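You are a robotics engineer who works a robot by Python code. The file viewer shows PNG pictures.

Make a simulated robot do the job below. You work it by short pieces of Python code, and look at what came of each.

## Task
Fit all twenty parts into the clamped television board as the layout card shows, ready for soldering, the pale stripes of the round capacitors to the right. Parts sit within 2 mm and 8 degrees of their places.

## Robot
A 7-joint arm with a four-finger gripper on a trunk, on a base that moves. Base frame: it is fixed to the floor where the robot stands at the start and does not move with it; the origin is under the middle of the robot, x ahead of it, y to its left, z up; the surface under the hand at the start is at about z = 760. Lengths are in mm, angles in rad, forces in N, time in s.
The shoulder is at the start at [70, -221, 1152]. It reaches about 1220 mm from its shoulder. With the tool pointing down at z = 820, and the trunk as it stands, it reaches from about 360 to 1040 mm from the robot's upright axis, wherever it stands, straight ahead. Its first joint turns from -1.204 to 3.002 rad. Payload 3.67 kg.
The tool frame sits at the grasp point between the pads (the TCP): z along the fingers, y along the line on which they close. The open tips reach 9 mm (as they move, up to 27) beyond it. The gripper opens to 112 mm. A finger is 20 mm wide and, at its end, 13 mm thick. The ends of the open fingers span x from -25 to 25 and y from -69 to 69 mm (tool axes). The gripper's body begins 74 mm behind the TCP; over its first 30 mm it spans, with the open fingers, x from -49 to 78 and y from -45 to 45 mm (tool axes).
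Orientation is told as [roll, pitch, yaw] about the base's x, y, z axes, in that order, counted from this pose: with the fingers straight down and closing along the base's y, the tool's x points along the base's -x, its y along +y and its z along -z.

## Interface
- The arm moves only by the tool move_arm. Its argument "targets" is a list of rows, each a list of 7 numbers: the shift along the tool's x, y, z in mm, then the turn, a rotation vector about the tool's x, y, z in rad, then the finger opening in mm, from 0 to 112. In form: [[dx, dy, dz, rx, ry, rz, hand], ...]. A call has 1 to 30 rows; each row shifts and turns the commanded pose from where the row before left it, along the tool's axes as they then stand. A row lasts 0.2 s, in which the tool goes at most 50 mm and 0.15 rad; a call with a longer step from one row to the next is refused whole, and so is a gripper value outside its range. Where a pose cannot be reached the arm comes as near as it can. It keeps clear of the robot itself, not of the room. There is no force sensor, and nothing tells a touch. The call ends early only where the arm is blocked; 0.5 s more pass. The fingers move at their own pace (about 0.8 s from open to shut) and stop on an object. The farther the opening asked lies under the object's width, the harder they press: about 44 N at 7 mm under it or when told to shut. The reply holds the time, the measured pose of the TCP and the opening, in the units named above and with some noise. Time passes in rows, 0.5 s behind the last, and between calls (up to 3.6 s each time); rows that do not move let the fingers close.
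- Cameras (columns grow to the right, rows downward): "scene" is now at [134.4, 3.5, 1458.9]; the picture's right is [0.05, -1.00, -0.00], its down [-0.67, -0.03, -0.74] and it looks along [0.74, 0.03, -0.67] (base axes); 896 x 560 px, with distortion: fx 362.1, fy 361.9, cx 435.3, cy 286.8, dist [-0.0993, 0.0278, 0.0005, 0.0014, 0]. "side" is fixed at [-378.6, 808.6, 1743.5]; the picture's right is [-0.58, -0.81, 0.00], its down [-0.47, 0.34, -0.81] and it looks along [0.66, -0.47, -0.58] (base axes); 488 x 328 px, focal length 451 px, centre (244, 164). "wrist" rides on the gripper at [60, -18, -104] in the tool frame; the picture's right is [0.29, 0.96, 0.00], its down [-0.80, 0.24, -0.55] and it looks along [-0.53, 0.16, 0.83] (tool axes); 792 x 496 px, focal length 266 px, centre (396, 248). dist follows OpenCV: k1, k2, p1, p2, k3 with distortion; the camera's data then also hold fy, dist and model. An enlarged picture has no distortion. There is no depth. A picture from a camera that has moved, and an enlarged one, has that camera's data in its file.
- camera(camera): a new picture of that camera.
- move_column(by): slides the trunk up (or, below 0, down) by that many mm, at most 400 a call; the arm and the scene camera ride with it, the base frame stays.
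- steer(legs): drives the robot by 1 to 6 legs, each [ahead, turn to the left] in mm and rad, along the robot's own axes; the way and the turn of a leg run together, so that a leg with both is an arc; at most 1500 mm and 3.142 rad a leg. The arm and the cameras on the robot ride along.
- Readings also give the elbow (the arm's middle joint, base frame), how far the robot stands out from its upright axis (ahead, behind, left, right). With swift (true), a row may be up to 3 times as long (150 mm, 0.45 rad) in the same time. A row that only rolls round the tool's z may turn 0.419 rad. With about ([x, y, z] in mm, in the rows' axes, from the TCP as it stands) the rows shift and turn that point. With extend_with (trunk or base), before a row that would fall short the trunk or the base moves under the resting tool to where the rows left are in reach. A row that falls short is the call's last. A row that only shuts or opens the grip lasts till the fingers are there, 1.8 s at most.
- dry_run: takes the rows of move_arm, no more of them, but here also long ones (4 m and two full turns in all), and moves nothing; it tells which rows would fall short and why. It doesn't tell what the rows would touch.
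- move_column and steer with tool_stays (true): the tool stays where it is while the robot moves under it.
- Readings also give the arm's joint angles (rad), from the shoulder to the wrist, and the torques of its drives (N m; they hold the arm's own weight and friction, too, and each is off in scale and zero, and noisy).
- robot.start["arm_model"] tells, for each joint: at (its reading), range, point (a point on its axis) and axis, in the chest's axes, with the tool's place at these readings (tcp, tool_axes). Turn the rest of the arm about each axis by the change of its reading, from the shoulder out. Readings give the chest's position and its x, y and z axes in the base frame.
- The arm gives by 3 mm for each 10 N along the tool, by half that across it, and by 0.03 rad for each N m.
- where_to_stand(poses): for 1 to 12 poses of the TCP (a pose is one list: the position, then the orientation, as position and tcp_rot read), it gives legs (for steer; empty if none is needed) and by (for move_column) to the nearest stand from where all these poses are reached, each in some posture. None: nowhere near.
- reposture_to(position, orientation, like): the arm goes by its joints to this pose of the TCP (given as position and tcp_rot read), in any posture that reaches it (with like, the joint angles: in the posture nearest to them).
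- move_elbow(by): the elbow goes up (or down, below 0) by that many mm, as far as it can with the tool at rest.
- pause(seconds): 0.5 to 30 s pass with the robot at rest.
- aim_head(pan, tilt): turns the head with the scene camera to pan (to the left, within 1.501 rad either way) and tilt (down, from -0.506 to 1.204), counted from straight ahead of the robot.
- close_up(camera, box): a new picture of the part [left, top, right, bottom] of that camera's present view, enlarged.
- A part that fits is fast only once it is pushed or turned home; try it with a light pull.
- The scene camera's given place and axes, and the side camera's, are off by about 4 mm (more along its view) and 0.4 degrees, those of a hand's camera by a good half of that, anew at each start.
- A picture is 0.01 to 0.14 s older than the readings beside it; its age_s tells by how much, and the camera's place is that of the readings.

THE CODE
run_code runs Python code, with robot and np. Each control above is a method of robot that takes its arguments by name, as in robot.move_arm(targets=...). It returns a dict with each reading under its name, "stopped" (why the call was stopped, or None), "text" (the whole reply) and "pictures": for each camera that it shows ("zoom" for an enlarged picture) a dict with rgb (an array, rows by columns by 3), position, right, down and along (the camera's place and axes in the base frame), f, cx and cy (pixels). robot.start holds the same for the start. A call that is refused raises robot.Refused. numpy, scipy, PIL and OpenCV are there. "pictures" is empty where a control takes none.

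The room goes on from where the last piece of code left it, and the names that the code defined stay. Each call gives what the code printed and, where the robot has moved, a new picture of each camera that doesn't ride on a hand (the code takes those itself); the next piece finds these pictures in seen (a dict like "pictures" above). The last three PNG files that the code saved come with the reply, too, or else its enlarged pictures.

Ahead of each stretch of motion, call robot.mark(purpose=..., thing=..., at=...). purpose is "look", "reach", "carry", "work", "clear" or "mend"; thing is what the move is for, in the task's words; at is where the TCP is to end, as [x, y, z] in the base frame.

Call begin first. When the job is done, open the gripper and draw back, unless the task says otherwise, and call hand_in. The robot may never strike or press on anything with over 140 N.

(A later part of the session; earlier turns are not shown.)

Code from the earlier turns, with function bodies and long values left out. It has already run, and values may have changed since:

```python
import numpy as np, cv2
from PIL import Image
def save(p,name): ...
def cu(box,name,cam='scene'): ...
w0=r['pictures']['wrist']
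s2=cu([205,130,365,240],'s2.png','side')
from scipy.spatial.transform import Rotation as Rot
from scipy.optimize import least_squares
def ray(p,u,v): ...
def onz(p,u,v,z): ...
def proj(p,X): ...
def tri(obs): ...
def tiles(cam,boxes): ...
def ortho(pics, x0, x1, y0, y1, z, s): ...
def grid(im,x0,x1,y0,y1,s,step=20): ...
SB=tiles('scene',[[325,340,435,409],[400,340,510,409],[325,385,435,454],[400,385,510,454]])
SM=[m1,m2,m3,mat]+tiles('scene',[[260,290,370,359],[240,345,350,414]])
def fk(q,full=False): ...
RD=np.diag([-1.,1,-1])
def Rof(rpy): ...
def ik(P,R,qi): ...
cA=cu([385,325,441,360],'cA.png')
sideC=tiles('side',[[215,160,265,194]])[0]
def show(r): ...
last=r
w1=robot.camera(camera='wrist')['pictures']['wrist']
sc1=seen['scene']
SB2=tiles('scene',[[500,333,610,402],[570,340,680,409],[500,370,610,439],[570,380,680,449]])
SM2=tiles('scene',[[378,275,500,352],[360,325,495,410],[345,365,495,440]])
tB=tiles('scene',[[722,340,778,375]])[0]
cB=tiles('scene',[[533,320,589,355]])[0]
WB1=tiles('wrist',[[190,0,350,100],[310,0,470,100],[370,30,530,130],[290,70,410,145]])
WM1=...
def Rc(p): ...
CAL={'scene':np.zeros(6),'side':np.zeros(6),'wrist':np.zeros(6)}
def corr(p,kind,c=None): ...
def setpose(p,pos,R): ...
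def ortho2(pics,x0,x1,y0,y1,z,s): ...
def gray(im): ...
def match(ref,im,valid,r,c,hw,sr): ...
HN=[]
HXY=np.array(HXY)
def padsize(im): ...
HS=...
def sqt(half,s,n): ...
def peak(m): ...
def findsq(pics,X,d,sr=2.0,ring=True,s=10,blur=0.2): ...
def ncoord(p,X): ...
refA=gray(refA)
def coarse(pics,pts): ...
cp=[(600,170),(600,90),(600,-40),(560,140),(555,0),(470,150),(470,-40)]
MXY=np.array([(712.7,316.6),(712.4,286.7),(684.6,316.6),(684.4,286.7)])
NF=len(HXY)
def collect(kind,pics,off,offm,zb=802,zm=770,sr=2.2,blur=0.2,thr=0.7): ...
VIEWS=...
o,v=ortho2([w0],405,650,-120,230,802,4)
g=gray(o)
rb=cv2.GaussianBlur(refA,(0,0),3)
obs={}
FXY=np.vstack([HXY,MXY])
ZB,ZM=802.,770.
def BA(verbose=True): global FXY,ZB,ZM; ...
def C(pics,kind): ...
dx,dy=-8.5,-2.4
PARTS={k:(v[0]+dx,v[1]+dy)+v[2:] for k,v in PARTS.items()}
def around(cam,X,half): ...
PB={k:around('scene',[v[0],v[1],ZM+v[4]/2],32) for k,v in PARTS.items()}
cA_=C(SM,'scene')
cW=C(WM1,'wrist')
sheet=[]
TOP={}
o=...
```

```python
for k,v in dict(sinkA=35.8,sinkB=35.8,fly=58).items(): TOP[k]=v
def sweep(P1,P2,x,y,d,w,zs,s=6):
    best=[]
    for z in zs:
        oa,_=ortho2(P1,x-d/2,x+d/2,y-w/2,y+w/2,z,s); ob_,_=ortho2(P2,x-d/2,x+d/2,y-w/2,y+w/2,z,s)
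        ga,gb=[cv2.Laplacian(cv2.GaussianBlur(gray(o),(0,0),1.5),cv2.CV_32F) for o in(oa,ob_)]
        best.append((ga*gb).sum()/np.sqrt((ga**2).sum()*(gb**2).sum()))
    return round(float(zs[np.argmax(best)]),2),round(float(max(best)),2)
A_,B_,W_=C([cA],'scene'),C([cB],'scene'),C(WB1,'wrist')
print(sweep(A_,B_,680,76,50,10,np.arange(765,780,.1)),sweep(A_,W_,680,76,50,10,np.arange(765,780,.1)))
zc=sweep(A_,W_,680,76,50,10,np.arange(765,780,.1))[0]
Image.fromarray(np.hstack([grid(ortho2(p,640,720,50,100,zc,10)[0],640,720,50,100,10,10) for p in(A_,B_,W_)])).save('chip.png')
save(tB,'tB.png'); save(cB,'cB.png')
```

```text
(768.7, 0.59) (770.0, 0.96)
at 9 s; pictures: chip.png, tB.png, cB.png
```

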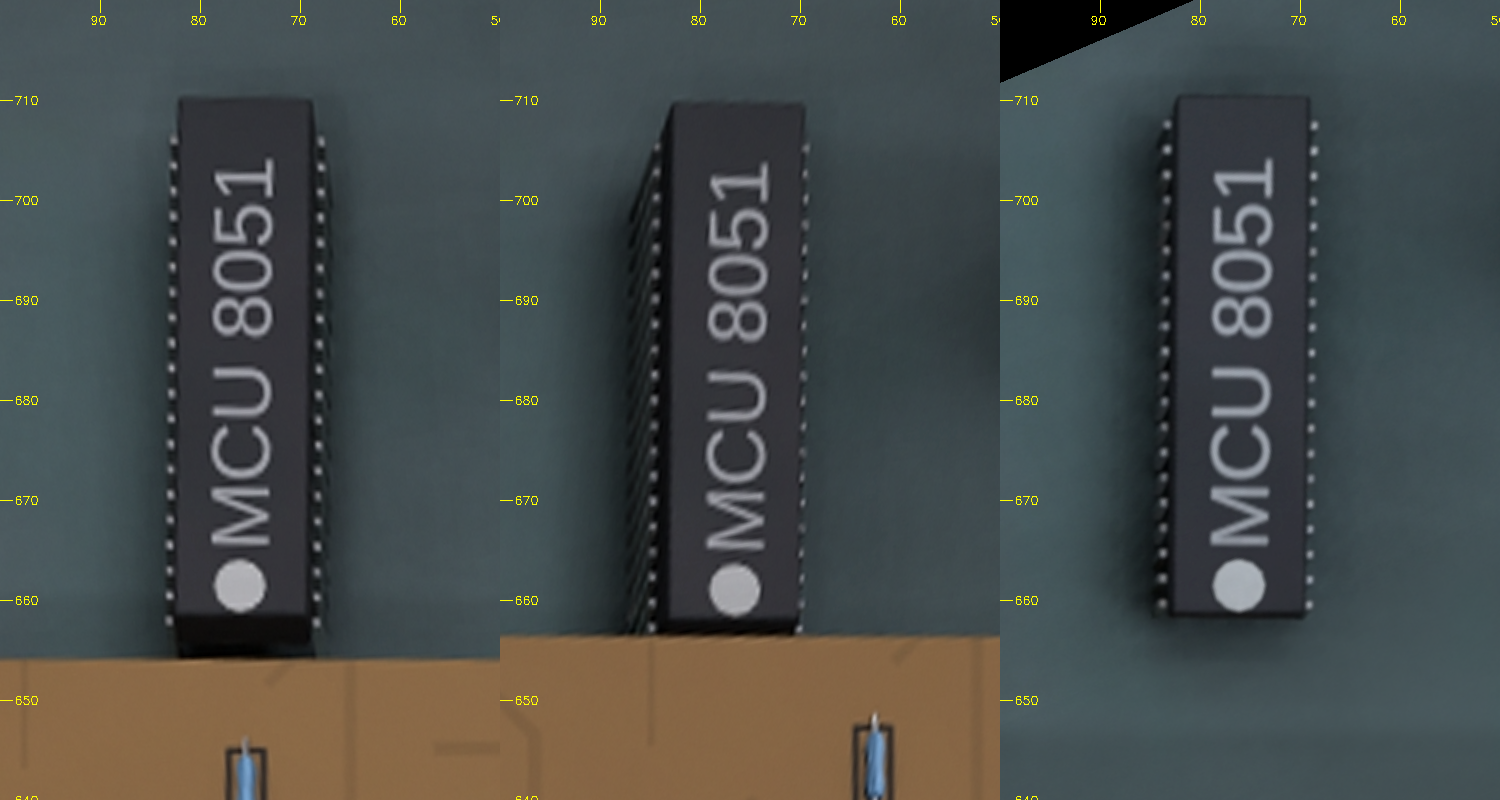

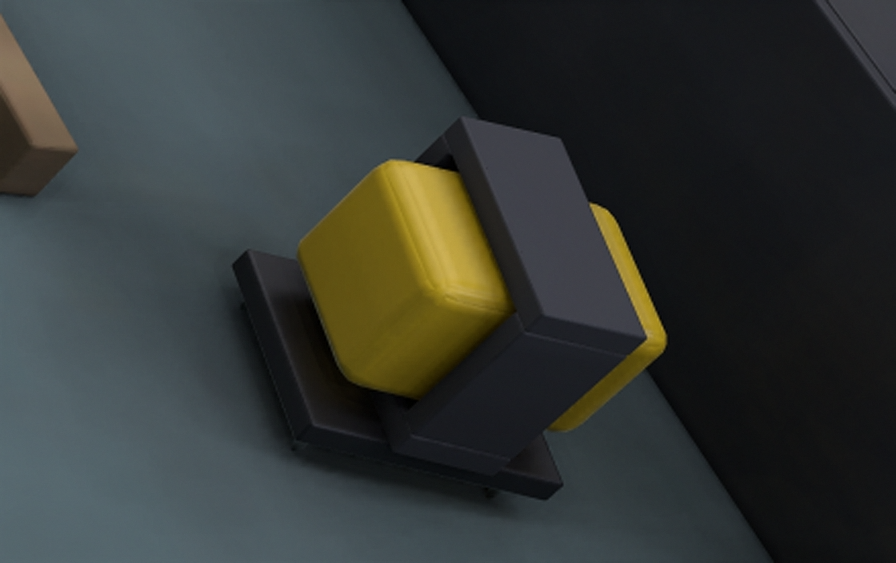

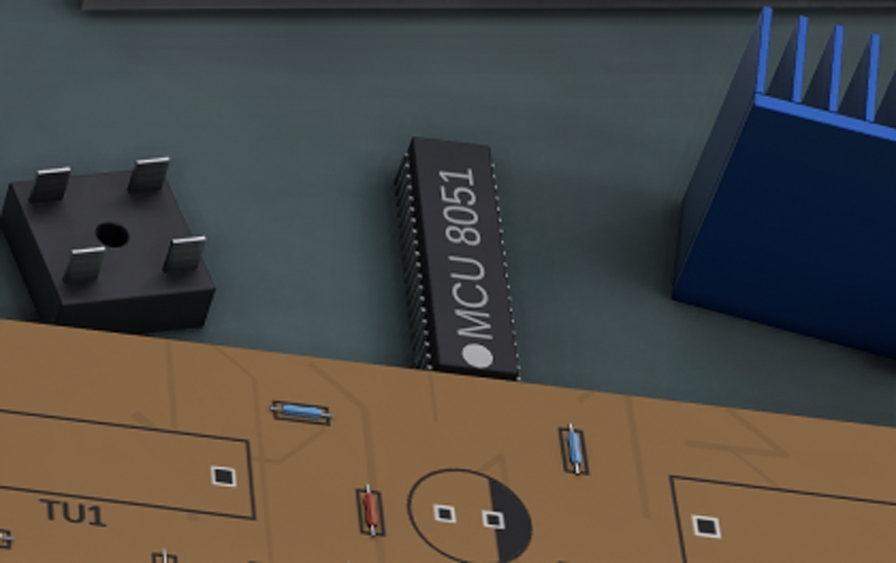

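```python
from scipy.interpolate import PchipInterpolator
from scipy.spatial.transform import Slerp
al=np.array([-60,18,94.]);al/=np.linalg.norm(al);ri=np.array([18,60,0.]);ri/=np.linalg.norm(ri)
MR=np.stack([ri,np.cross(al,ri),al],1); MT=np.array([60,-18,-104.])
def tcp_of(p):
    R=Rc(p)@MR.T; return p['position']-R@MT,R
def rpy(R): return Rot.from_matrix(R@RD).as_euler('xyz')
CMD={'P':tcp_of(w1)[0],'R':Rof([0,0,0.109]),'g':112.}
print(tcp_of(w1)[0],rpy(tcp_of(w1)[1])*1000)
def rows_for(poses):
    P,R=CMD['P'].copy(),CMD['R'].copy(); rows=[]
    for p,r_,g in poses:
        rows.append([*map(float,R.T@(p-P)),*map(float,Rot.from_matrix(R.T@r_).as_rotvec()),float(g)]); P,R=p,r_
    return rows
def run(poses,**kw):
    global last
    rows=rows_for(poses)
    r=robot.move_arm(targets=rows,**kw); last=r
    CMD['P'],CMD['R'],CMD['g']=np.array(poses[-1][0],float),poses[-1][1],poses[-1][2]
    if r['stopped']: print('STOPPED',r['stopped'],r['text'])
    return r
def path(way,R1=None,g1=None,vmax=45,amax=16,rwin=(0,1),gwin=(0,1),rad=30,wmax=0.14,vend=None):
    # polyline with rounded corners, smooth speed; turn and opening change on the way
    W=[CMD['P']]+[np.array(w,float) for w in way]; pts=[W[0]]
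    for i in range(1,len(W)-1):
        a_,b_,c_=W[i-1],W[i],W[i+1]; la,lc=np.linalg.norm(b_-a_),np.linalg.norm(c_-b_)
        ra=min(rad,la*(0.9 if i==1 else .5)); rc=min(rad,lc*(0.9 if i==len(W)-2 else .5))
        p0=b_+(a_-b_)/la*ra; p2=b_+(c_-b_)/lc*rc
        for t in np.linspace(0,1,12): pts.append((1-t)**2*p0+2*t*(1-t)*b_+t*t*p2)
    pts.append(W[-1]); pts=np.array(pts); s=np.r_[0,np.cumsum(np.linalg.norm(np.diff(pts,axis=0),axis=1))]; L=s[-1]
    R0=CMD['R']; R1=R0 if R1 is None else R1; rv=Rot.from_matrix(R0.T@R1).as_rotvec(); g0=CMD['g']; g1=g0 if g1 is None else g1
    for n in range(1,31):
        k=np.arange(n); v=np.minimum(np.minimum((k+.6)*amax,(n-k-.6)*amax*.8+1),vmax).astype(float)
        if v.sum()<L: continue
        ss=np.cumsum(v)/v.sum(); f=np.clip((ss-rwin[0])/(rwin[1]-rwin[0]),0,1)
        if np.diff(np.r_[0,f]).max()*np.linalg.norm(rv)<=wmax: break
    else: raise ValueError('too long')
    fg=np.clip((ss-gwin[0])/(gwin[1]-gwin[0]),0,1); out=[]; gl=g0
    for t,a_,b_ in zip(ss,f,fg):
        g=g0+(g1-g0)*b_
        if b_<1 and (abs(g-gl)<4 or abs(g1-g)<4): g=gl
        gl=g
        out.append((np.array([np.interp(t*L,s,pts[:,j]) for j in range(3)]),R0@Rot.from_rotvec(rv*a_).as_matrix(),g))
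    return out
RLOG=[]
def look():
    global W,TP,TR
    W=robot.camera(camera='wrist')['pictures']['wrist']; TP,TR=tcp_of(W)
    RLOG.append((np.array(last['position']),TP,TR,CMD['P'].copy(),CMD['R'].copy(),np.array(last['joint angles']),np.array(last['joint torques'])))
    print('t',last['time_s'],'tcp',TP,'rpy(mrad)',rpy(TR)*1000,'| -cmd',TP-CMD['P'],Rot.from_matrix(TR@CMD['R'].T).as_rotvec()*1000,'| read-tcp',np.array(last['position'])-TP,'grip',last['grip_width'])
    return W
ps=path([[684.5,75.8,900],[684.5,75.8,830]],Rof([0,0,-0.009]),26,rwin=(0,.7),gwin=(0,.6))
print(len(ps)); print(robot.dry_run(targets=rows_for(ps))['text'])
robot.mark(purpose='reach',thing='chip',at=[684.5,75.8,792])
run(ps); look(); save(W,'w.png'); print(last['text'])
```

```text
[ 654.5   146.17 1084.39] [  1.43   0.62 109.1 ]
10
every row is in reach
t 12.1 tcp [686.5   74.87 830.01] rpy(mrad) [-1.79 -0.64 -7.43] | -cmd [ 2.   -0.93  0.01] [-1.79 -0.62  1.57] | read-tcp [0.7  0.23 0.69] grip 25.5
time_s: 12.1
position: [687.2, 75.1, 830.7]
tcp_rot: [0.001, -0.003, -0.009]
grip_width: 25.5
joint angles: [2.299, 0.11, -0.042, 1.845, -0.098, -0.45, 0.093]
joint torques: [42.9, -2.0, 0.94, -12.74, -0.08, -0.15, -0.1]
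elbow: [444.9, 59.2, 1466.8]
joints allow a turn about the tool's z of: [2.967, -3.84]
trunk travel left (down, up): [-600.0, 240.0]
robot x, y, heading: [-60.8, 286.9, 0.107]
stands out: [777.0, 280.0, 300.0, 343.0]
chest position: [-60.8, 287.4, 1151.4]
chest axes: [[0.9943, 0.1071, -0.0002], [-0.1071, 0.9943, 0.0003], [0.0003, -0.0003, 1.0]]
head pan, tilt: [0.045, 0.74]
at 12 s; pictures: scene, side, w.png
```

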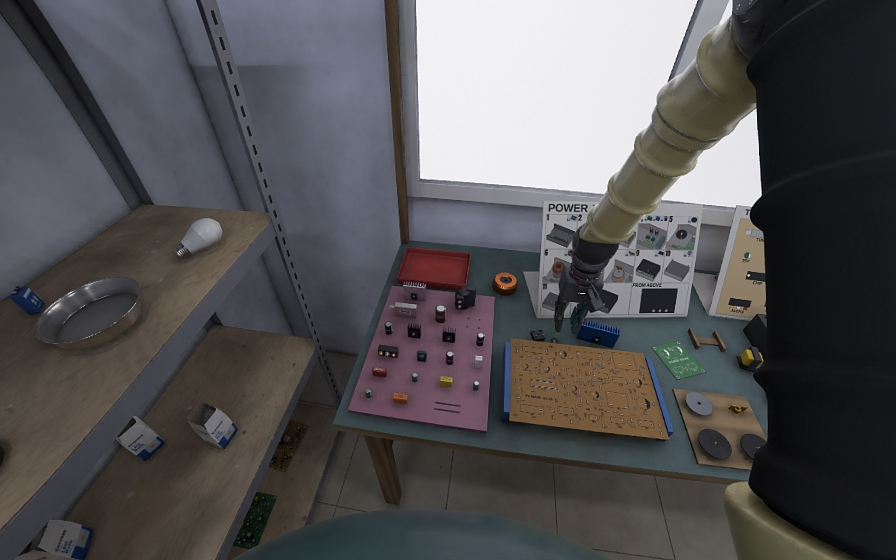

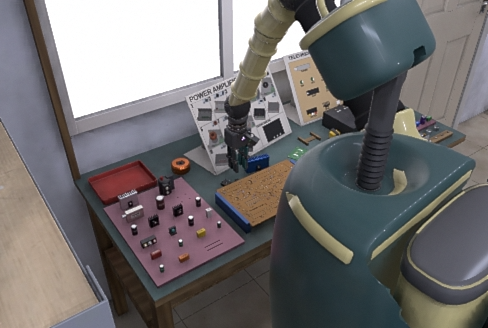

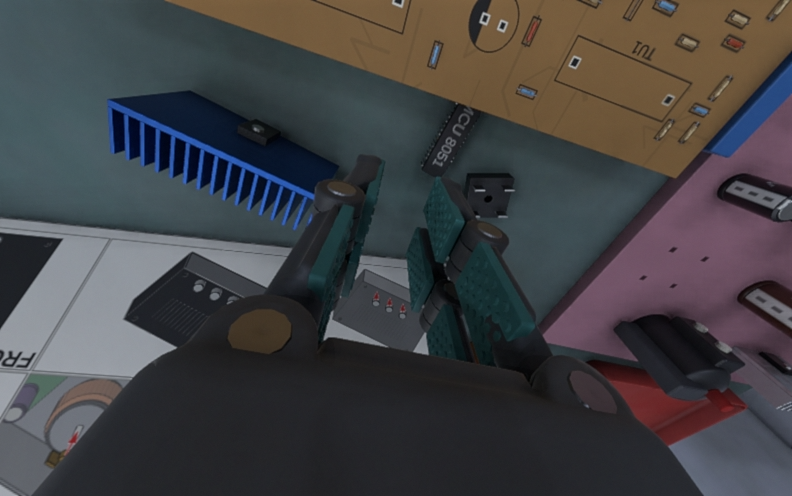

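```python
print(W['position'],W['age_s'])
Wc=corr(W,'wrist')
print('chip ends',proj(Wc,[[658.6,76,770],[710.3,75.5,770]]),'holes',proj(Wc,np.c_[FXY[:4],[ZB]*4]))
print('tips',proj(Wc,[TP+TR@np.array([x,y,25]) for x in(25,5,-5,-25) for y in(-13,13)]))
f1=cu([300,90,540,300],'f1.png','wrist')
f2=cu([535,270,635,345],'f2.png')
```

```text
[626.3  57.5 934. ] 0.029
chip ends [[412.35 140.61]
 [387.83 216.77]] holes [[671.54 100.33]
 [577.94  62.59]
 [505.6   26.18]
 [488.11  19.05]]
tips [[385.37 154.72]
 [437.14 170.72]
 [374.85 193.24]
 [422.93 206.87]
 [370.18 210.3 ]
 [416.62 222.93]
 [361.86 240.77]
 [405.3  251.73]]
at 12 s; pictures: f1.png, f2.png
```

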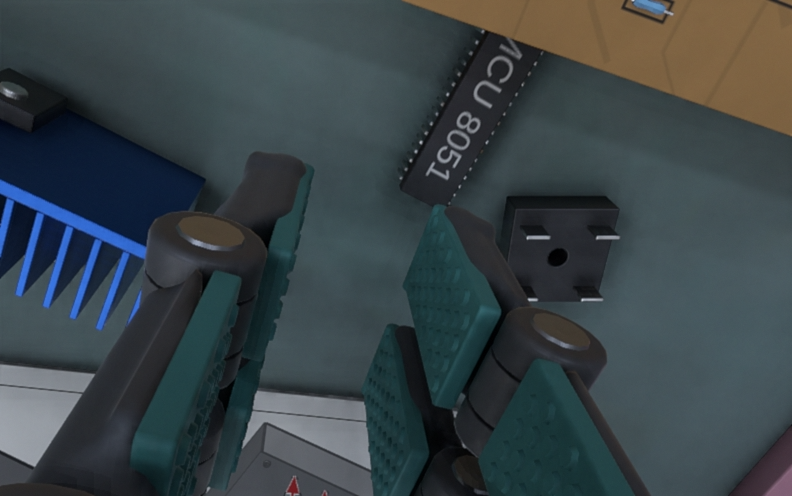

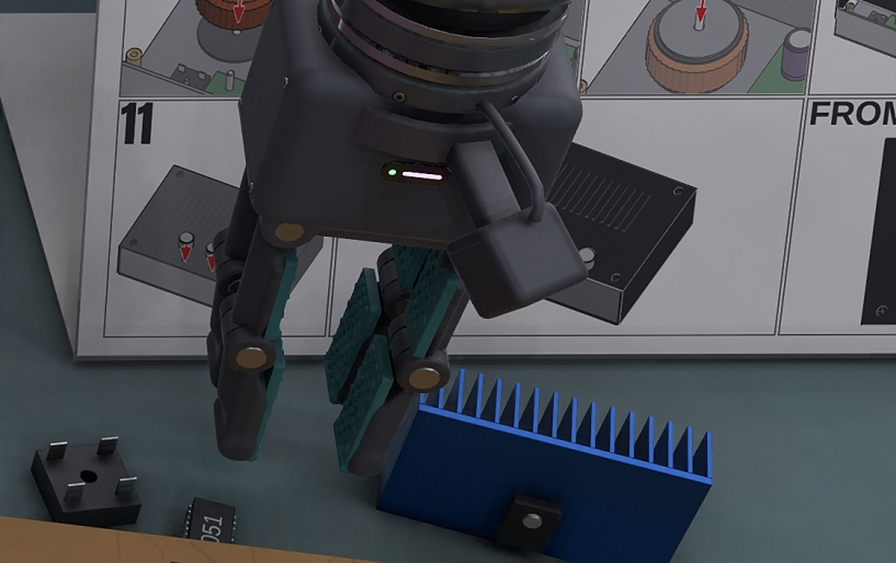

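```python
cw=tiles('wrist',[[390,80,530,200]]); cs=tiles('scene',[[525,322,581,357]]); csd=tiles('side',[[215,160,275,200]])
W_,B_=C(cw,'wrist'),C(cs,'scene')
Image.fromarray(np.hstack([grid(ortho2(p,610,720,50,150,770,7)[0],610,720,50,150,7,10) for p in(W_,B_)])).save('chip.png')
save(csd[0],'csd.png'); save(sideC,'csd0.png')
```

```text
at 12 s; pictures: chip.png, csd.png, csd0.png
```

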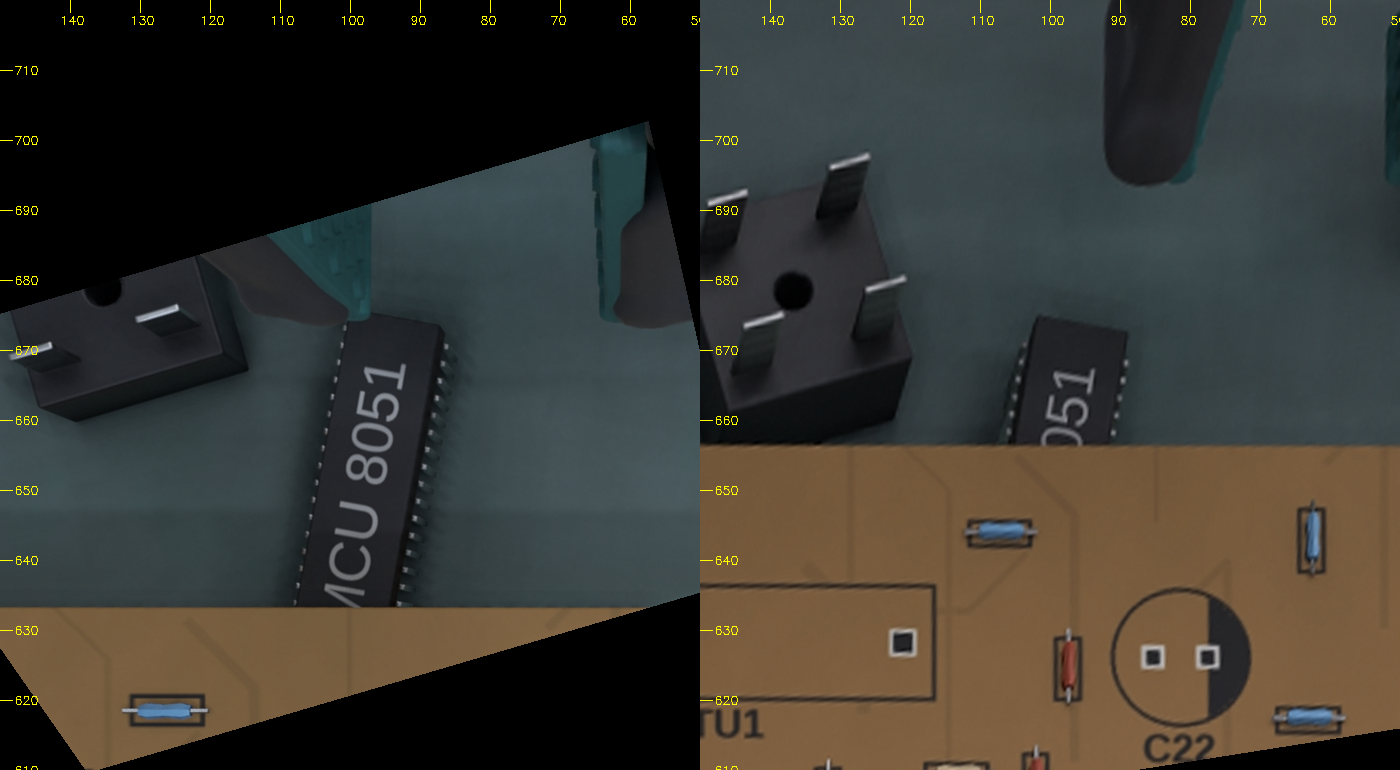

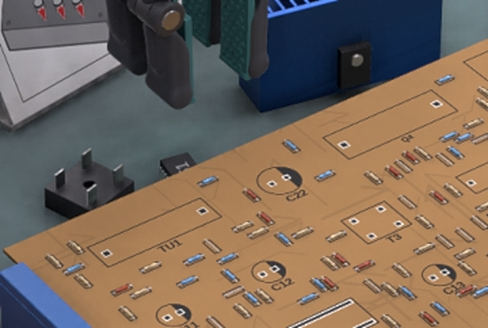

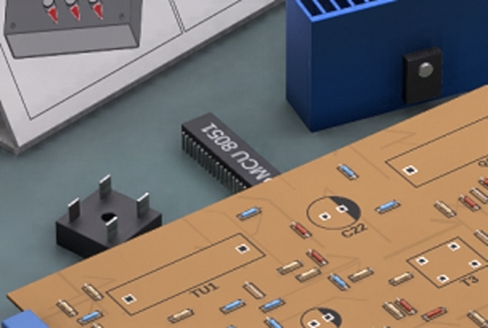

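```python
def F3(i): return np.r_[FXY[i],ZB if i<NF else ZM]
def wtile(X,half=42):
    u,v=proj(corr(W,'wrist'),X)[0]
    u=np.clip(u,half*1.6,792-half*1.6); v=np.clip(v,half,496-half)
    return tiles('wrist',[[u-half*1.6,v-half,u+half*1.6,v+half]])[0]
def wrist_obs(idx=None,sr=3,thr=0.75,maxn=14):
    Wc=corr(W,'wrist'); obs={}; T=[]; res={}
    cand=[]
    for i in (range(len(FXY)) if idx is None else idx):
        X=F3(i); c=Rc(Wc).T@(X-Wc['position'])
        if c[2]<20: continue
        u,v=proj(Wc,X)[0]
        if 8<u<784 and 8<v<340: cand.append(i)
    for i in cand:
        X=F3(i)
        ok=[t for t in T if (lambda uv:60<uv[0]<732 and 60<uv[1]<436)(proj(t,X)[0])]
        if not ok:
            if len(T)>=maxn: continue
            T.append(corr(wtile(X,55),'wrist')); ok=T[-1:]
        f=findsq(ok[:1],X,HS[HN[i]] if i<NF else MS[i-NF],sr=sr,ring=i<NF,blur=0.12)
        if f and f[1]>(thr if i<NF else 0.9): obs[i]=ncoord(Wc,f[0]); res[i]=f[0]-X
    return dict(kind='wrist',p={k:W[k] for k in('position','right','down','along')},obs=obs,sig=0.06),res
MS=[4.2]*4
v,res=wrist_obs(sr=4); print({i:r[:2] for i,r in res.items()})
VIEWS.append(v); BA(); print(FXY[:4],FXY[NF:])
save(f1,'f1.png')
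```

```text
{0: array([ 0.34, -1.41]), 1: array([ 0.31, -1.22]), 2: array([ 0.29, -1.16]), 3: array([ 0.29, -1.15]), 44: array([-0.05, -2.64]), 45: array([-0.01, -2.34]), 46: array([ 0.1 , -2.72]), 47: array([ 0.14, -2.41])}
scene [ 2.51 -0.17 -7.98] [-5.24 -0.81 -3.25] wrist [ 1.26 -0.48  1.05] [-8.33 -4.1  -5.34] +- [1.44 1.25 1.54] ZB,ZM 798.727934630491 770.5848597348776 [1.55 1.56 1.24 1.45]
rms [0.03 0.03 0.02 0.32 0.03]
dv [0.02 0.02 0.07 0.21 0.21]
[[604.   176.32]
 [603.97 128.3 ]
 [601.99  94.  ]
 [601.99  86.52]] [[703.43 314.37]
 [703.41 284.45]
 [675.37 314.31]
 [675.36 284.39]]
at 12 s; pictures: f1.png
```

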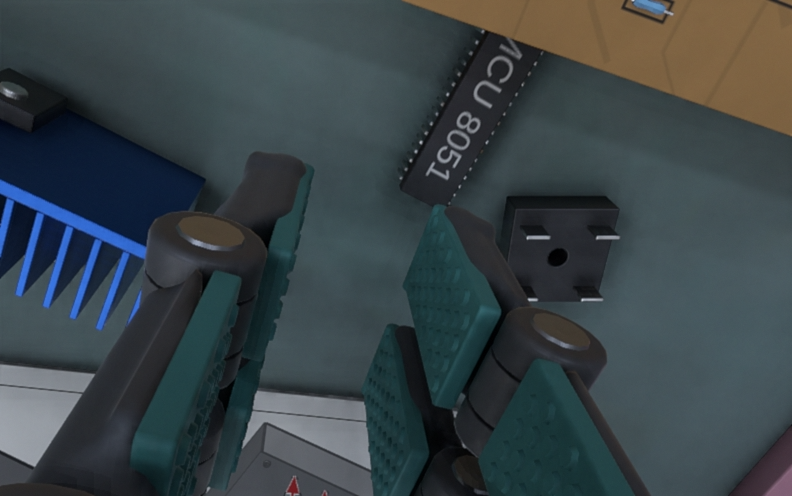

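```python
f3=cu([340,140,500,270],'f3.png','wrist')
f4=cu([548,300,596,335],'f4.png')
print(f3['rgb'].shape,f4['rgb'].shape)
```

```text
(496, 792, 3) (563, 896, 3)
at 12 s; pictures: f3.png, f4.png
```

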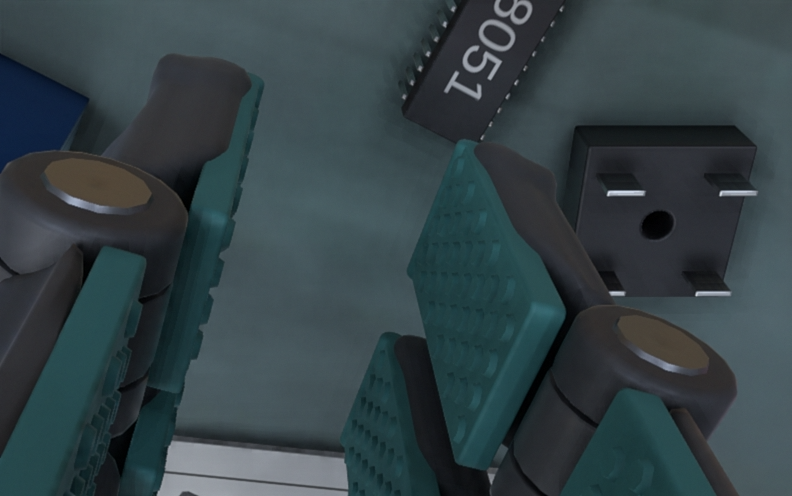

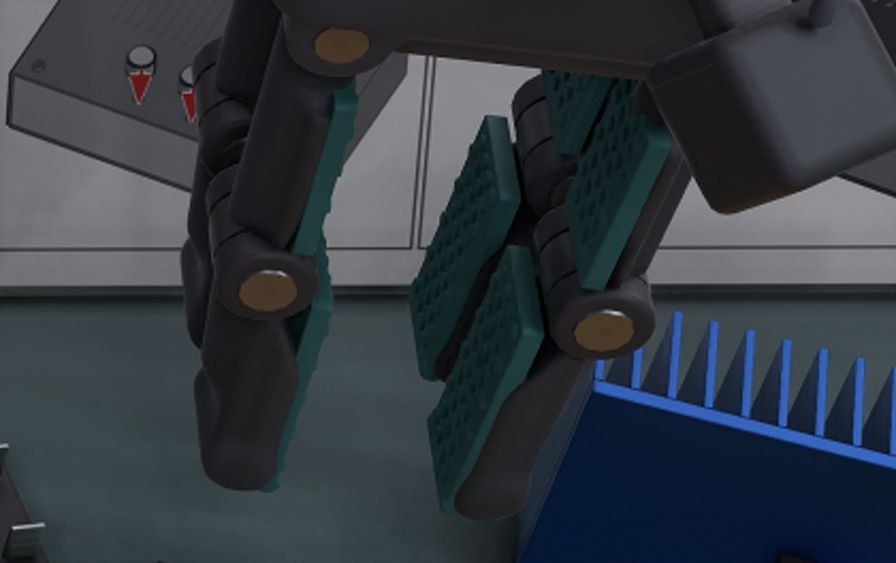

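```python
F3_,F4_=corr(f3,'wrist'),corr(f4,'scene')
tool=lambda X:TR.T@(X-TP)
for nm,a_,b_ in [('knuckle -y',(96,181),(604,330)),('knuckle +y',(662,342),(266,290)),('tip -y',(262,78),(446,512)),('tip +y',(461,142),(277,489)),('padtop -y',(224,213),(521,333)),('padtop +y',(548,320),(330,296))]:
    X,e=tri([(F3_,*a_),(F4_,*b_)]); print(nm,tool(X),np.round(e,2))
def ony(p,u,v,y,ax=1):
    o,d=ray(p,u,v); o=tool(o); d=TR.T@d; return o+d*(y-o[ax])/d[ax]
for a_ in [(461,142),(408,272),(385,335),(342,441),(548,320),(462,466)]: print(a_,ony(F3_,*a_,13.3))
for b_ in [(446,512),(427,420),(422,374),(409,292),(521,333),(510,247),(499,203),(485,118)]: print(b_,ony(F4_,*b_,-13.3))
A_=corr(cA,'scene')
for nm,a_,b_ in [('hole',(657,224),(124,272)),('corner near right',(589,146),(216,321)),('near left',(756,145),(56,347))]:
    print(nm,tri([(F3_,*a_),(A_,*b_)]))
print([onz(A_,*b_,770) for b_ in [(216,321),(191,199),(56,347),(34,227)]])
print('chip top',sweep(C(cw,'wrist'),C(cs,'scene'),664,95,12,8,np.arange(765,775,.1),10))
Image.fromarray(np.hstack([grid(ortho2(p,620,700,70,140,769.5,10)[0],620,700,70,140,10,10) for p in(C(cw+[f3],'wrist'),C(cs,'scene'))])).save('chip.png')
```

```text
knuckle -y [ 24.42 -24.56 -21.61] [0.25 0.25]
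knuckle +y [ 24.29  28.07 -21.57] [0.11 0.11]
tip -y [ 23.   -12.11  27.06] [0.21 0.21]
tip +y [22.57 15.12 26.99] [0.09 0.09]
padtop -y [ 22.48 -13.34 -16.54] [0.35 0.35]
padtop +y [ 22.75  17.61 -20.31] [0.14 0.14]
(461, 142) [24.74 13.3  19.29]
(408, 272) [ 5.94 13.3  19.9 ]
(385, 335) [-3.51 13.3  18.78]
(342, 441) [-22.61  13.3   19.17]
(548, 320) [ 27.47  13.3  -30.47]
(462, 466) [  9.7   13.3  -27.65]
(446, 512) [ 20.5  -13.3   29.99]
(427, 420) [ -2.15 -13.3   32.46]
(422, 374) [-11.89 -13.3   31.55]
(409, 292) [-31.45 -13.3   31.9 ]
(521, 333) [ 21.7  -13.3  -16.06]
(510, 247) [  4.1 -13.3 -17.6]
(499, 203) [ -7.3 -13.3 -16.1]
(485, 118) [-26.92 -13.3  -16.29]
hole (array([678.1 , 136.33, 769.21]), [0.3191797105907663, 0.31917971059081185])
corner near right (array([668.89, 119.32, 768.67]), [0.30962923533340375, 0.3096292353332692])
near left (array([660.77, 145.18, 770.03]), [0.5535129057095665, 0.5535129057094115])
[array([668.06, 119.38, 770.  ]), array([694.25, 127.09, 770.  ]), array([661.24, 145.66, 770.  ]), array([686.74, 153.33, 770.  ])]
chip top (768.7, 0.85)
at 12 s; pictures: chip.png
```

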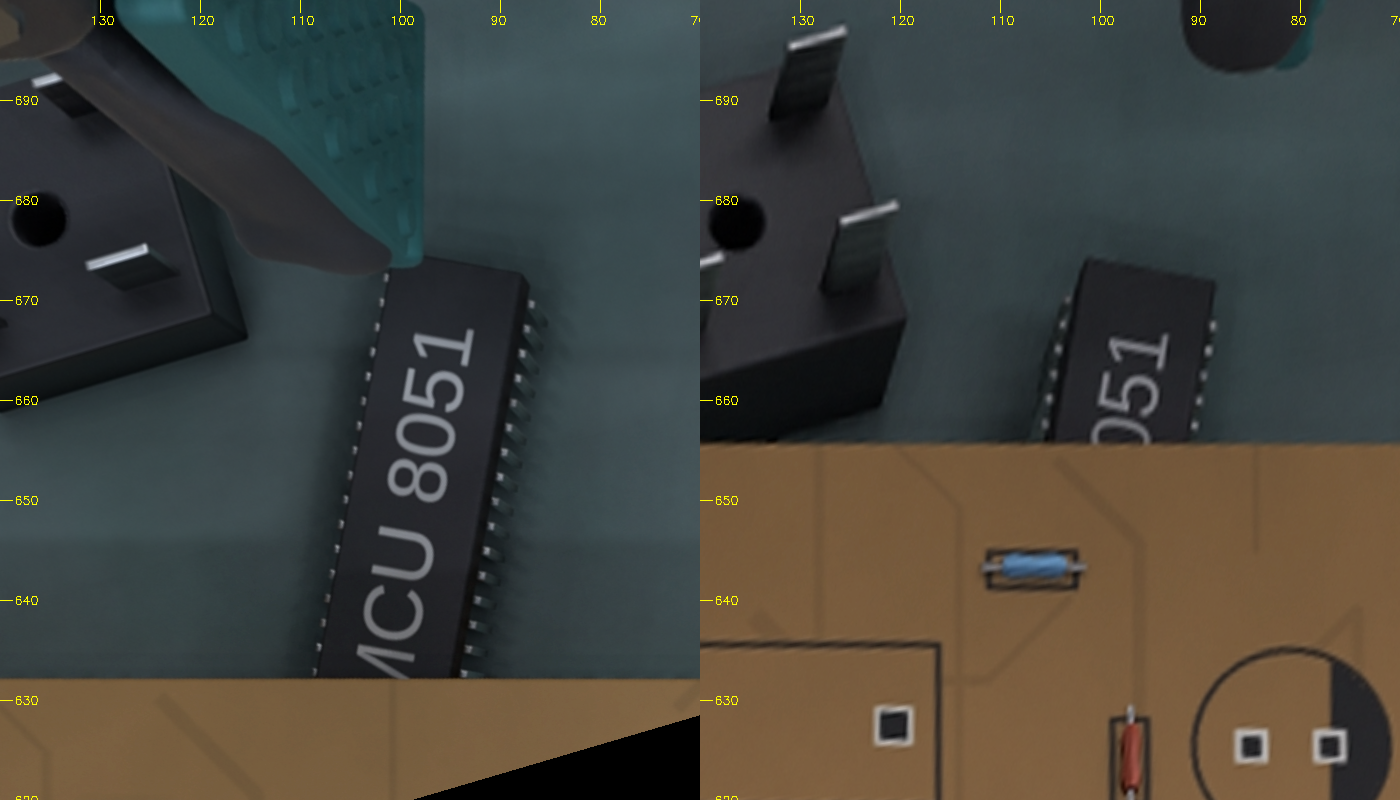

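```python
WPRI=MR@CAL['wrist'][:3]+np.array([1.0,-1.65,0]); WSIG=np.array([0.7,0.2,0.7]); print(WPRI)
def BA(verbose=True,st=0.15,sr_=0.0003):
    global FXY,ZB,ZM,DV
    n=len(FXY); nv=len(VIEWS)
    pre=[(Rc(v['p']),np.array(v['p']['position']),list(v['obs']),np.array(list(v['obs'].values()))) for v in VIEWS]
    def res(x,det=False):
        cs={'scene':x[:6],'wrist':x[6:12]}; F=np.c_[x[14:14+2*n].reshape(-1,2),np.where(np.arange(n)<NF,x[12],x[13])]
        dv=x[14+2*n:].reshape(-1,6)
        out=[x[:3]/3.5,x[3:6]/0.005,(MR@x[6:9]-WPRI)/WSIG,x[9:12]/0.004,(dv[:,:3]/st).ravel(),(dv[:,3:]/sr_).ravel()];dd=[]
        cc=np.array([cs[v['kind']] for v in VIEWS])+dv; RR=Rot.from_rotvec(cc[:,3:]).as_matrix()
        for v,d,r_,(R,o,I,N) in zip(VIEWS,cc,RR,pre):
            c=(F[I]-(o+R@d[:3]))@(R@r_); e=(c[:,:2]-N*c[:,2:])
            out.append((e/v['sig']).ravel()); dd.append(np.sqrt((e**2).mean()))
        return dd if det else np.concatenate(out)
    x0=np.r_[CAL['scene'],CAL['wrist'],ZB,ZM,FXY.ravel(),np.zeros(6*nv)]
    s=least_squares(res,x0,loss='soft_l1',f_scale=2,x_scale=np.r_[[1,1,1,.003,.003,.003]*2,np.ones(2+2*n),[.1,.1,.1,.0003,.0003,.0003]*nv],max_nfev=40)
    x=s.x; CAL['scene']=x[:6];CAL['wrist']=x[6:12];ZB,ZM=x[12:14];FXY=x[14:14+2*n].reshape(-1,2); DV=x[14+2*n:].reshape(-1,6)
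    sd=np.sqrt(np.diag(np.linalg.inv(s.jac.T@s.jac)))
    if verbose:
        print('scene',x[:3],x[3:6]*1000,'wrist(tool)',MR@x[6:9],x[9:12]*1000,'+-',sd[6:9],'ZB,ZM',ZB,ZM,sd[12:16]); print('rms',np.array(res(x,True)));print('dv\n',DV*[1,1,1,1e3,1e3,1e3])
BA(); print(FXY[:4],FXY[NF:])
print('chip top',sweep(C(cw,'wrist'),C(cs,'scene'),663,94,12,8,np.arange(765,775,.1),10),sweep(C([cA],'scene'),C([cB],'scene'),680,75,40,8,np.arange(765,775,.1),10),sweep(C([cA],'scene'),C(WB1,'wrist'),680,75,40,8,np.arange(765,775,.1),10))
F3_,F4_=corr(f3,'wrist'),corr(f4,'scene')
for nm,a_,b_ in [('knuckle -y',(96,181),(604,330)),('knuckle +y',(662,342),(266,290)),('tip -y',(262,78),(446,512)),('tip +y',(461,142),(277,489))]:
    X,e=tri([(F3_,*a_),(F4_,*b_)]); print(nm,tool(X),np.round(e,2))
Image.fromarray(grid(ortho2(C(cw+[f3],'wrist'),620,700,70,140,769,12)[0],620,700,70,140,12,10)).save('chip.png')
```

```text
[ 1.19 -0.39  1.13]
scene [ 3.64  0.95 -8.48] [-4.77 -0.55 -2.83] wrist(tool) [ 1.23 -0.38  1.24] [-8.21 -3.3  -4.31] +- [0.27 0.66 0.69] ZB,ZM 798.9277264891377 770.9709956146626 [0.74 0.75 0.72 0.32]
rms [0.03 0.03 0.01 0.21 0.03]
dv
 [[-0.08  0.03 -0.03 -0.14  0.05  0.08]
 [ 0.08 -0.03  0.02  0.12 -0.05 -0.09]
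 [ 0.01 -0.09  0.07  0.1  -0.2   0.17]
 [-0.43 -0.12  0.06  0.09 -0.37 -0.37]
 [ 0.4   0.25 -0.13 -0.24  0.82  0.13]]
[[602.94 174.96]
 [602.89 126.96]
 [600.9   92.69]
 [600.89  85.22]] [[702.31 312.85]
 [702.28 282.94]
 [674.28 312.81]
 [674.25 282.89]]
chip top (768.7, 0.41) (769.5, 0.54) (769.6, 0.94)
knuckle -y [ 25.46 -26.02 -21.52] [0.37 0.37]
knuckle +y [ 25.22  26.64 -21.39] [0.19 0.19]
tip -y [ 24.06 -13.53  27.07] [0.1 0.1]
tip +y [23.59 13.69 27.07] [0.01 0.01]
at 12 s; pictures: chip.png
```

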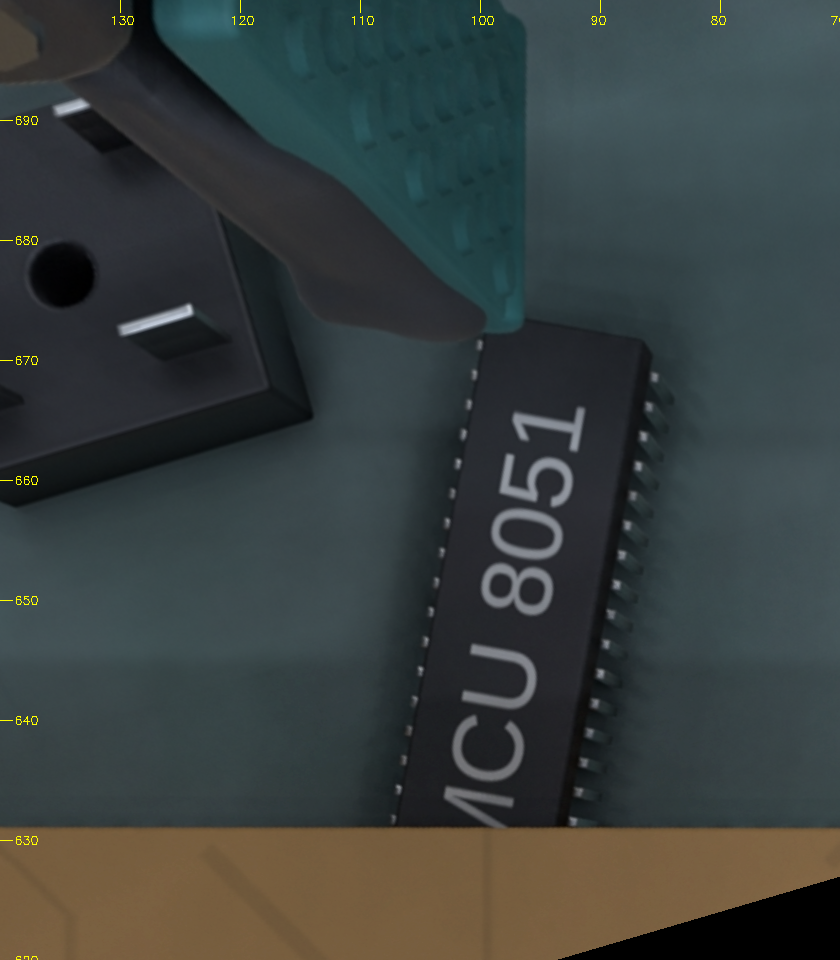

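```python
def bias(): return TP-CMD['P'], TR@CMD['R'].T
def aim(P,R):
    e,E=bias(); return np.array(P,float)-e, E.T@R
Rg=Rof([0,0,-0.164]); Pg=np.array([665.1,94.2,792.7])
P1,R1=aim(Pg+[0,0,10],Rg)
robot.mark(purpose='reach',thing='chip',at=Pg.tolist())
ps=path([P1+[0,0,14],P1],R1,22,rad=14,amax=12,rwin=(0,.8),gwin=(0,.5)); print(len(ps))
run(ps); look(); print('target',Pg)
g=cu([320,80,520,260],'f1.png','wrist')
Image.fromarray(grid(ortho2(C([g],'wrist'),620,700,70,140,769.3,12)[0],620,700,70,140,12,10)).save('chip.png')
```

```text
4
t 13.2 tcp [661.55  95.47 803.51] rpy(mrad) [  -1.7    -2.32 -165.22] | -cmd [-1.55  0.34  0.82] [-3.86 -2.63  0.34] | read-tcp [ 2.85 -0.17  1.39] grip 21.8
target [665.1  94.2 792.7]
at 13 s; pictures: scene, side, f1.png, chip.png
```

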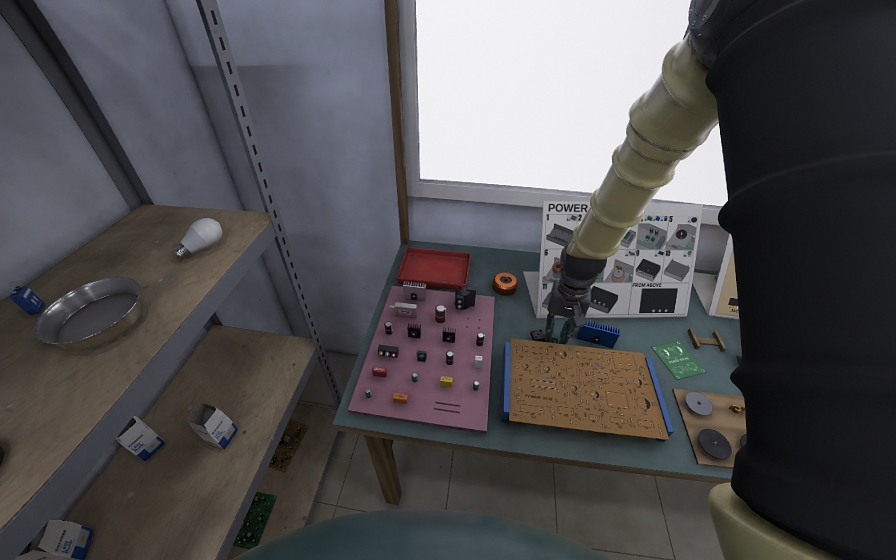

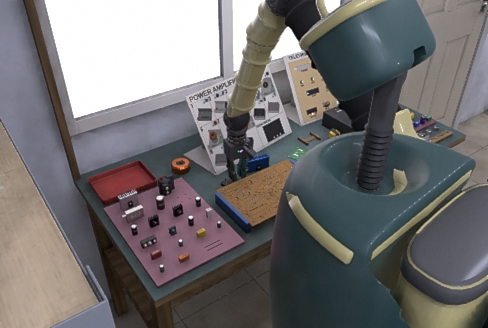

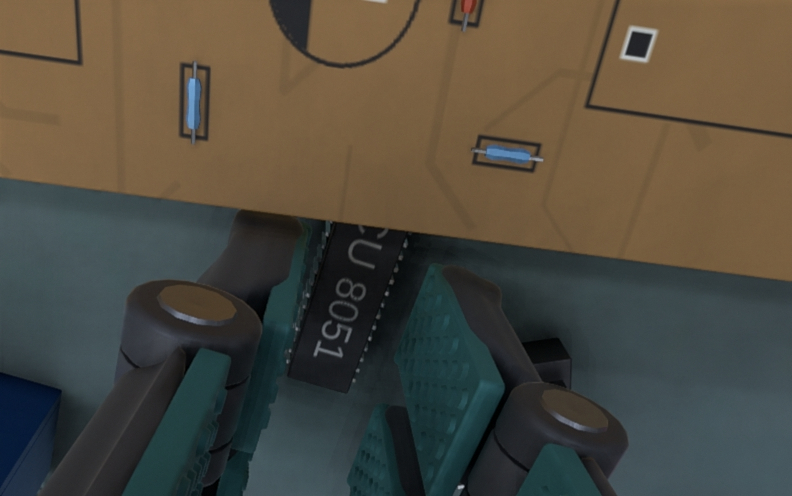

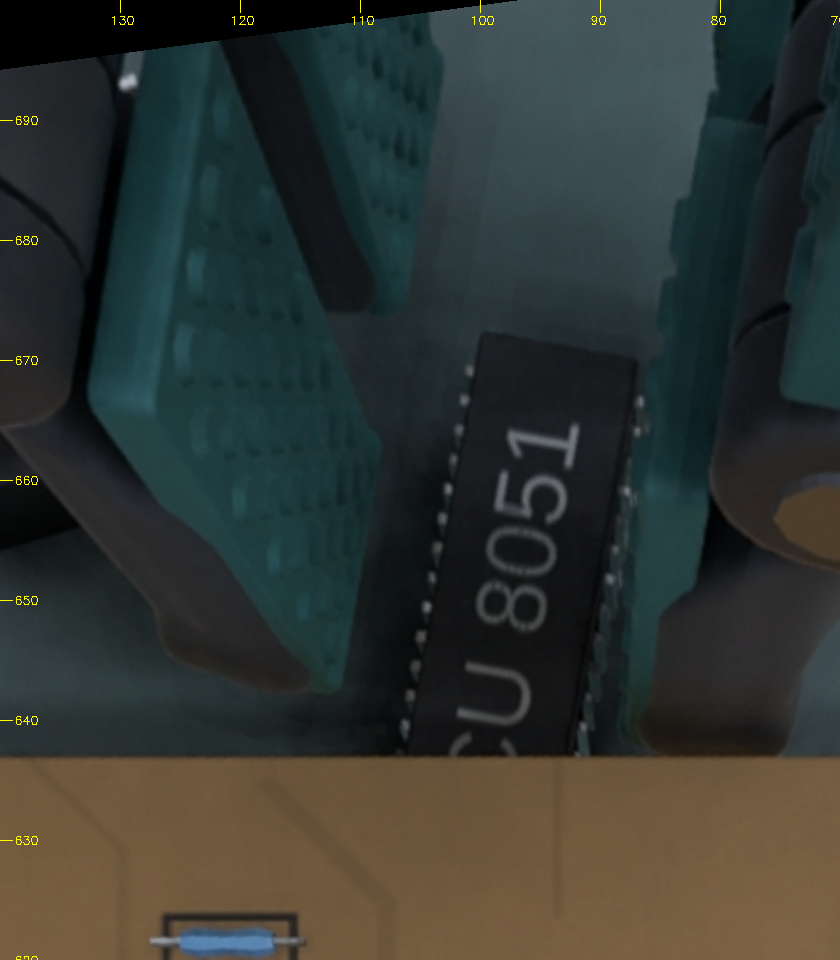

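```python
v,res=wrist_obs(sr=4); print({i:r[:2] for i,r in res.items()})
def pnp(v,st=1.5,sr_=0.004,verbose=True):
    I=list(v['obs']); N=np.array([v['obs'][i] for i in I]); F=np.array([F3(i) for i in I])
    q=corr(v['p'],'wrist'); R=Rc(q); o=q['position']
    def f(d):
        c=(F-(o+d[:3]))@(Rot.from_rotvec(d[3:]).as_matrix()@R); return np.r_[((c[:,:2]-N*c[:,2:])/0.05).ravel(),d[:3]/st,d[3:]/sr_]
    s=least_squares(f,np.zeros(6),loss='soft_l1',f_scale=2,x_scale=[1,1,1,.005,.005,.005]); d=s.x
    if verbose: print('pnp n',len(I),'d',d[:3],d[3:]*1000,'rms',np.sqrt((s.fun[:-6]**2).mean())*0.05,'sd',np.sqrt(np.diag(np.linalg.inv(s.jac.T@s.jac)))*[1,1,1,1e3,1e3,1e3])
    return o+d[:3],Rot.from_rotvec(d[3:]).as_matrix()@R
def tcp_true(o,R):
    Rn=R@Rot.from_rotvec(CAL['wrist'][3:]).as_matrix().T; on=o-Rn@CAL['wrist'][:3]; Rt=Rn@MR.T
    return on-Rt@MT,Rt
o,R=pnp(v); P_,R_=tcp_true(o,R); print(P_,rpy(R_)*1000,'reading',last['position'],last['tcp_rot'],'cmd',CMD['P'],rpy(CMD['R'])*1000)
for i in range(3):
    p=robot.camera(camera='wrist')['pictures']['wrist']; print(p['position'],p['age_s'])
save(W,'w.png')
```

```text
{0: array([-1.5 , -0.34]), 1: array([-1.45, -0.11]), 2: array([-1.42, -0.03]), 3: array([-1.42, -0.02]), 4: array([-1.39, -0.06]), 5: array([-1.33, -0.25]), 44: array([-2.02, -0.91]), 45: array([-1.91, -0.67]), 46: array([-1.95, -1.07]), 47: array([-1.86, -0.79])}
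pnp n 10 d [ 1.67 -0.31  0.04] [ 3.29  2.32 -1.1 ] rms 0.01738683487894729 sd [0.11 0.06 0.04 0.43 1.02 0.16]
[662.99  95.43 803.43] [   1.16    0.51 -166.33] reading [664.4, 95.3, 804.9] [0.0, 0.0, -0.167] cmd [663.1   95.13 802.69] [   1.67    0.91 -165.57]
[599.2  87.8 907.4] 0.025
[599.2  87.8 907.4] 0.025
[599.2  87.8 907.4] 0.025
at 13 s; pictures: w.png
```

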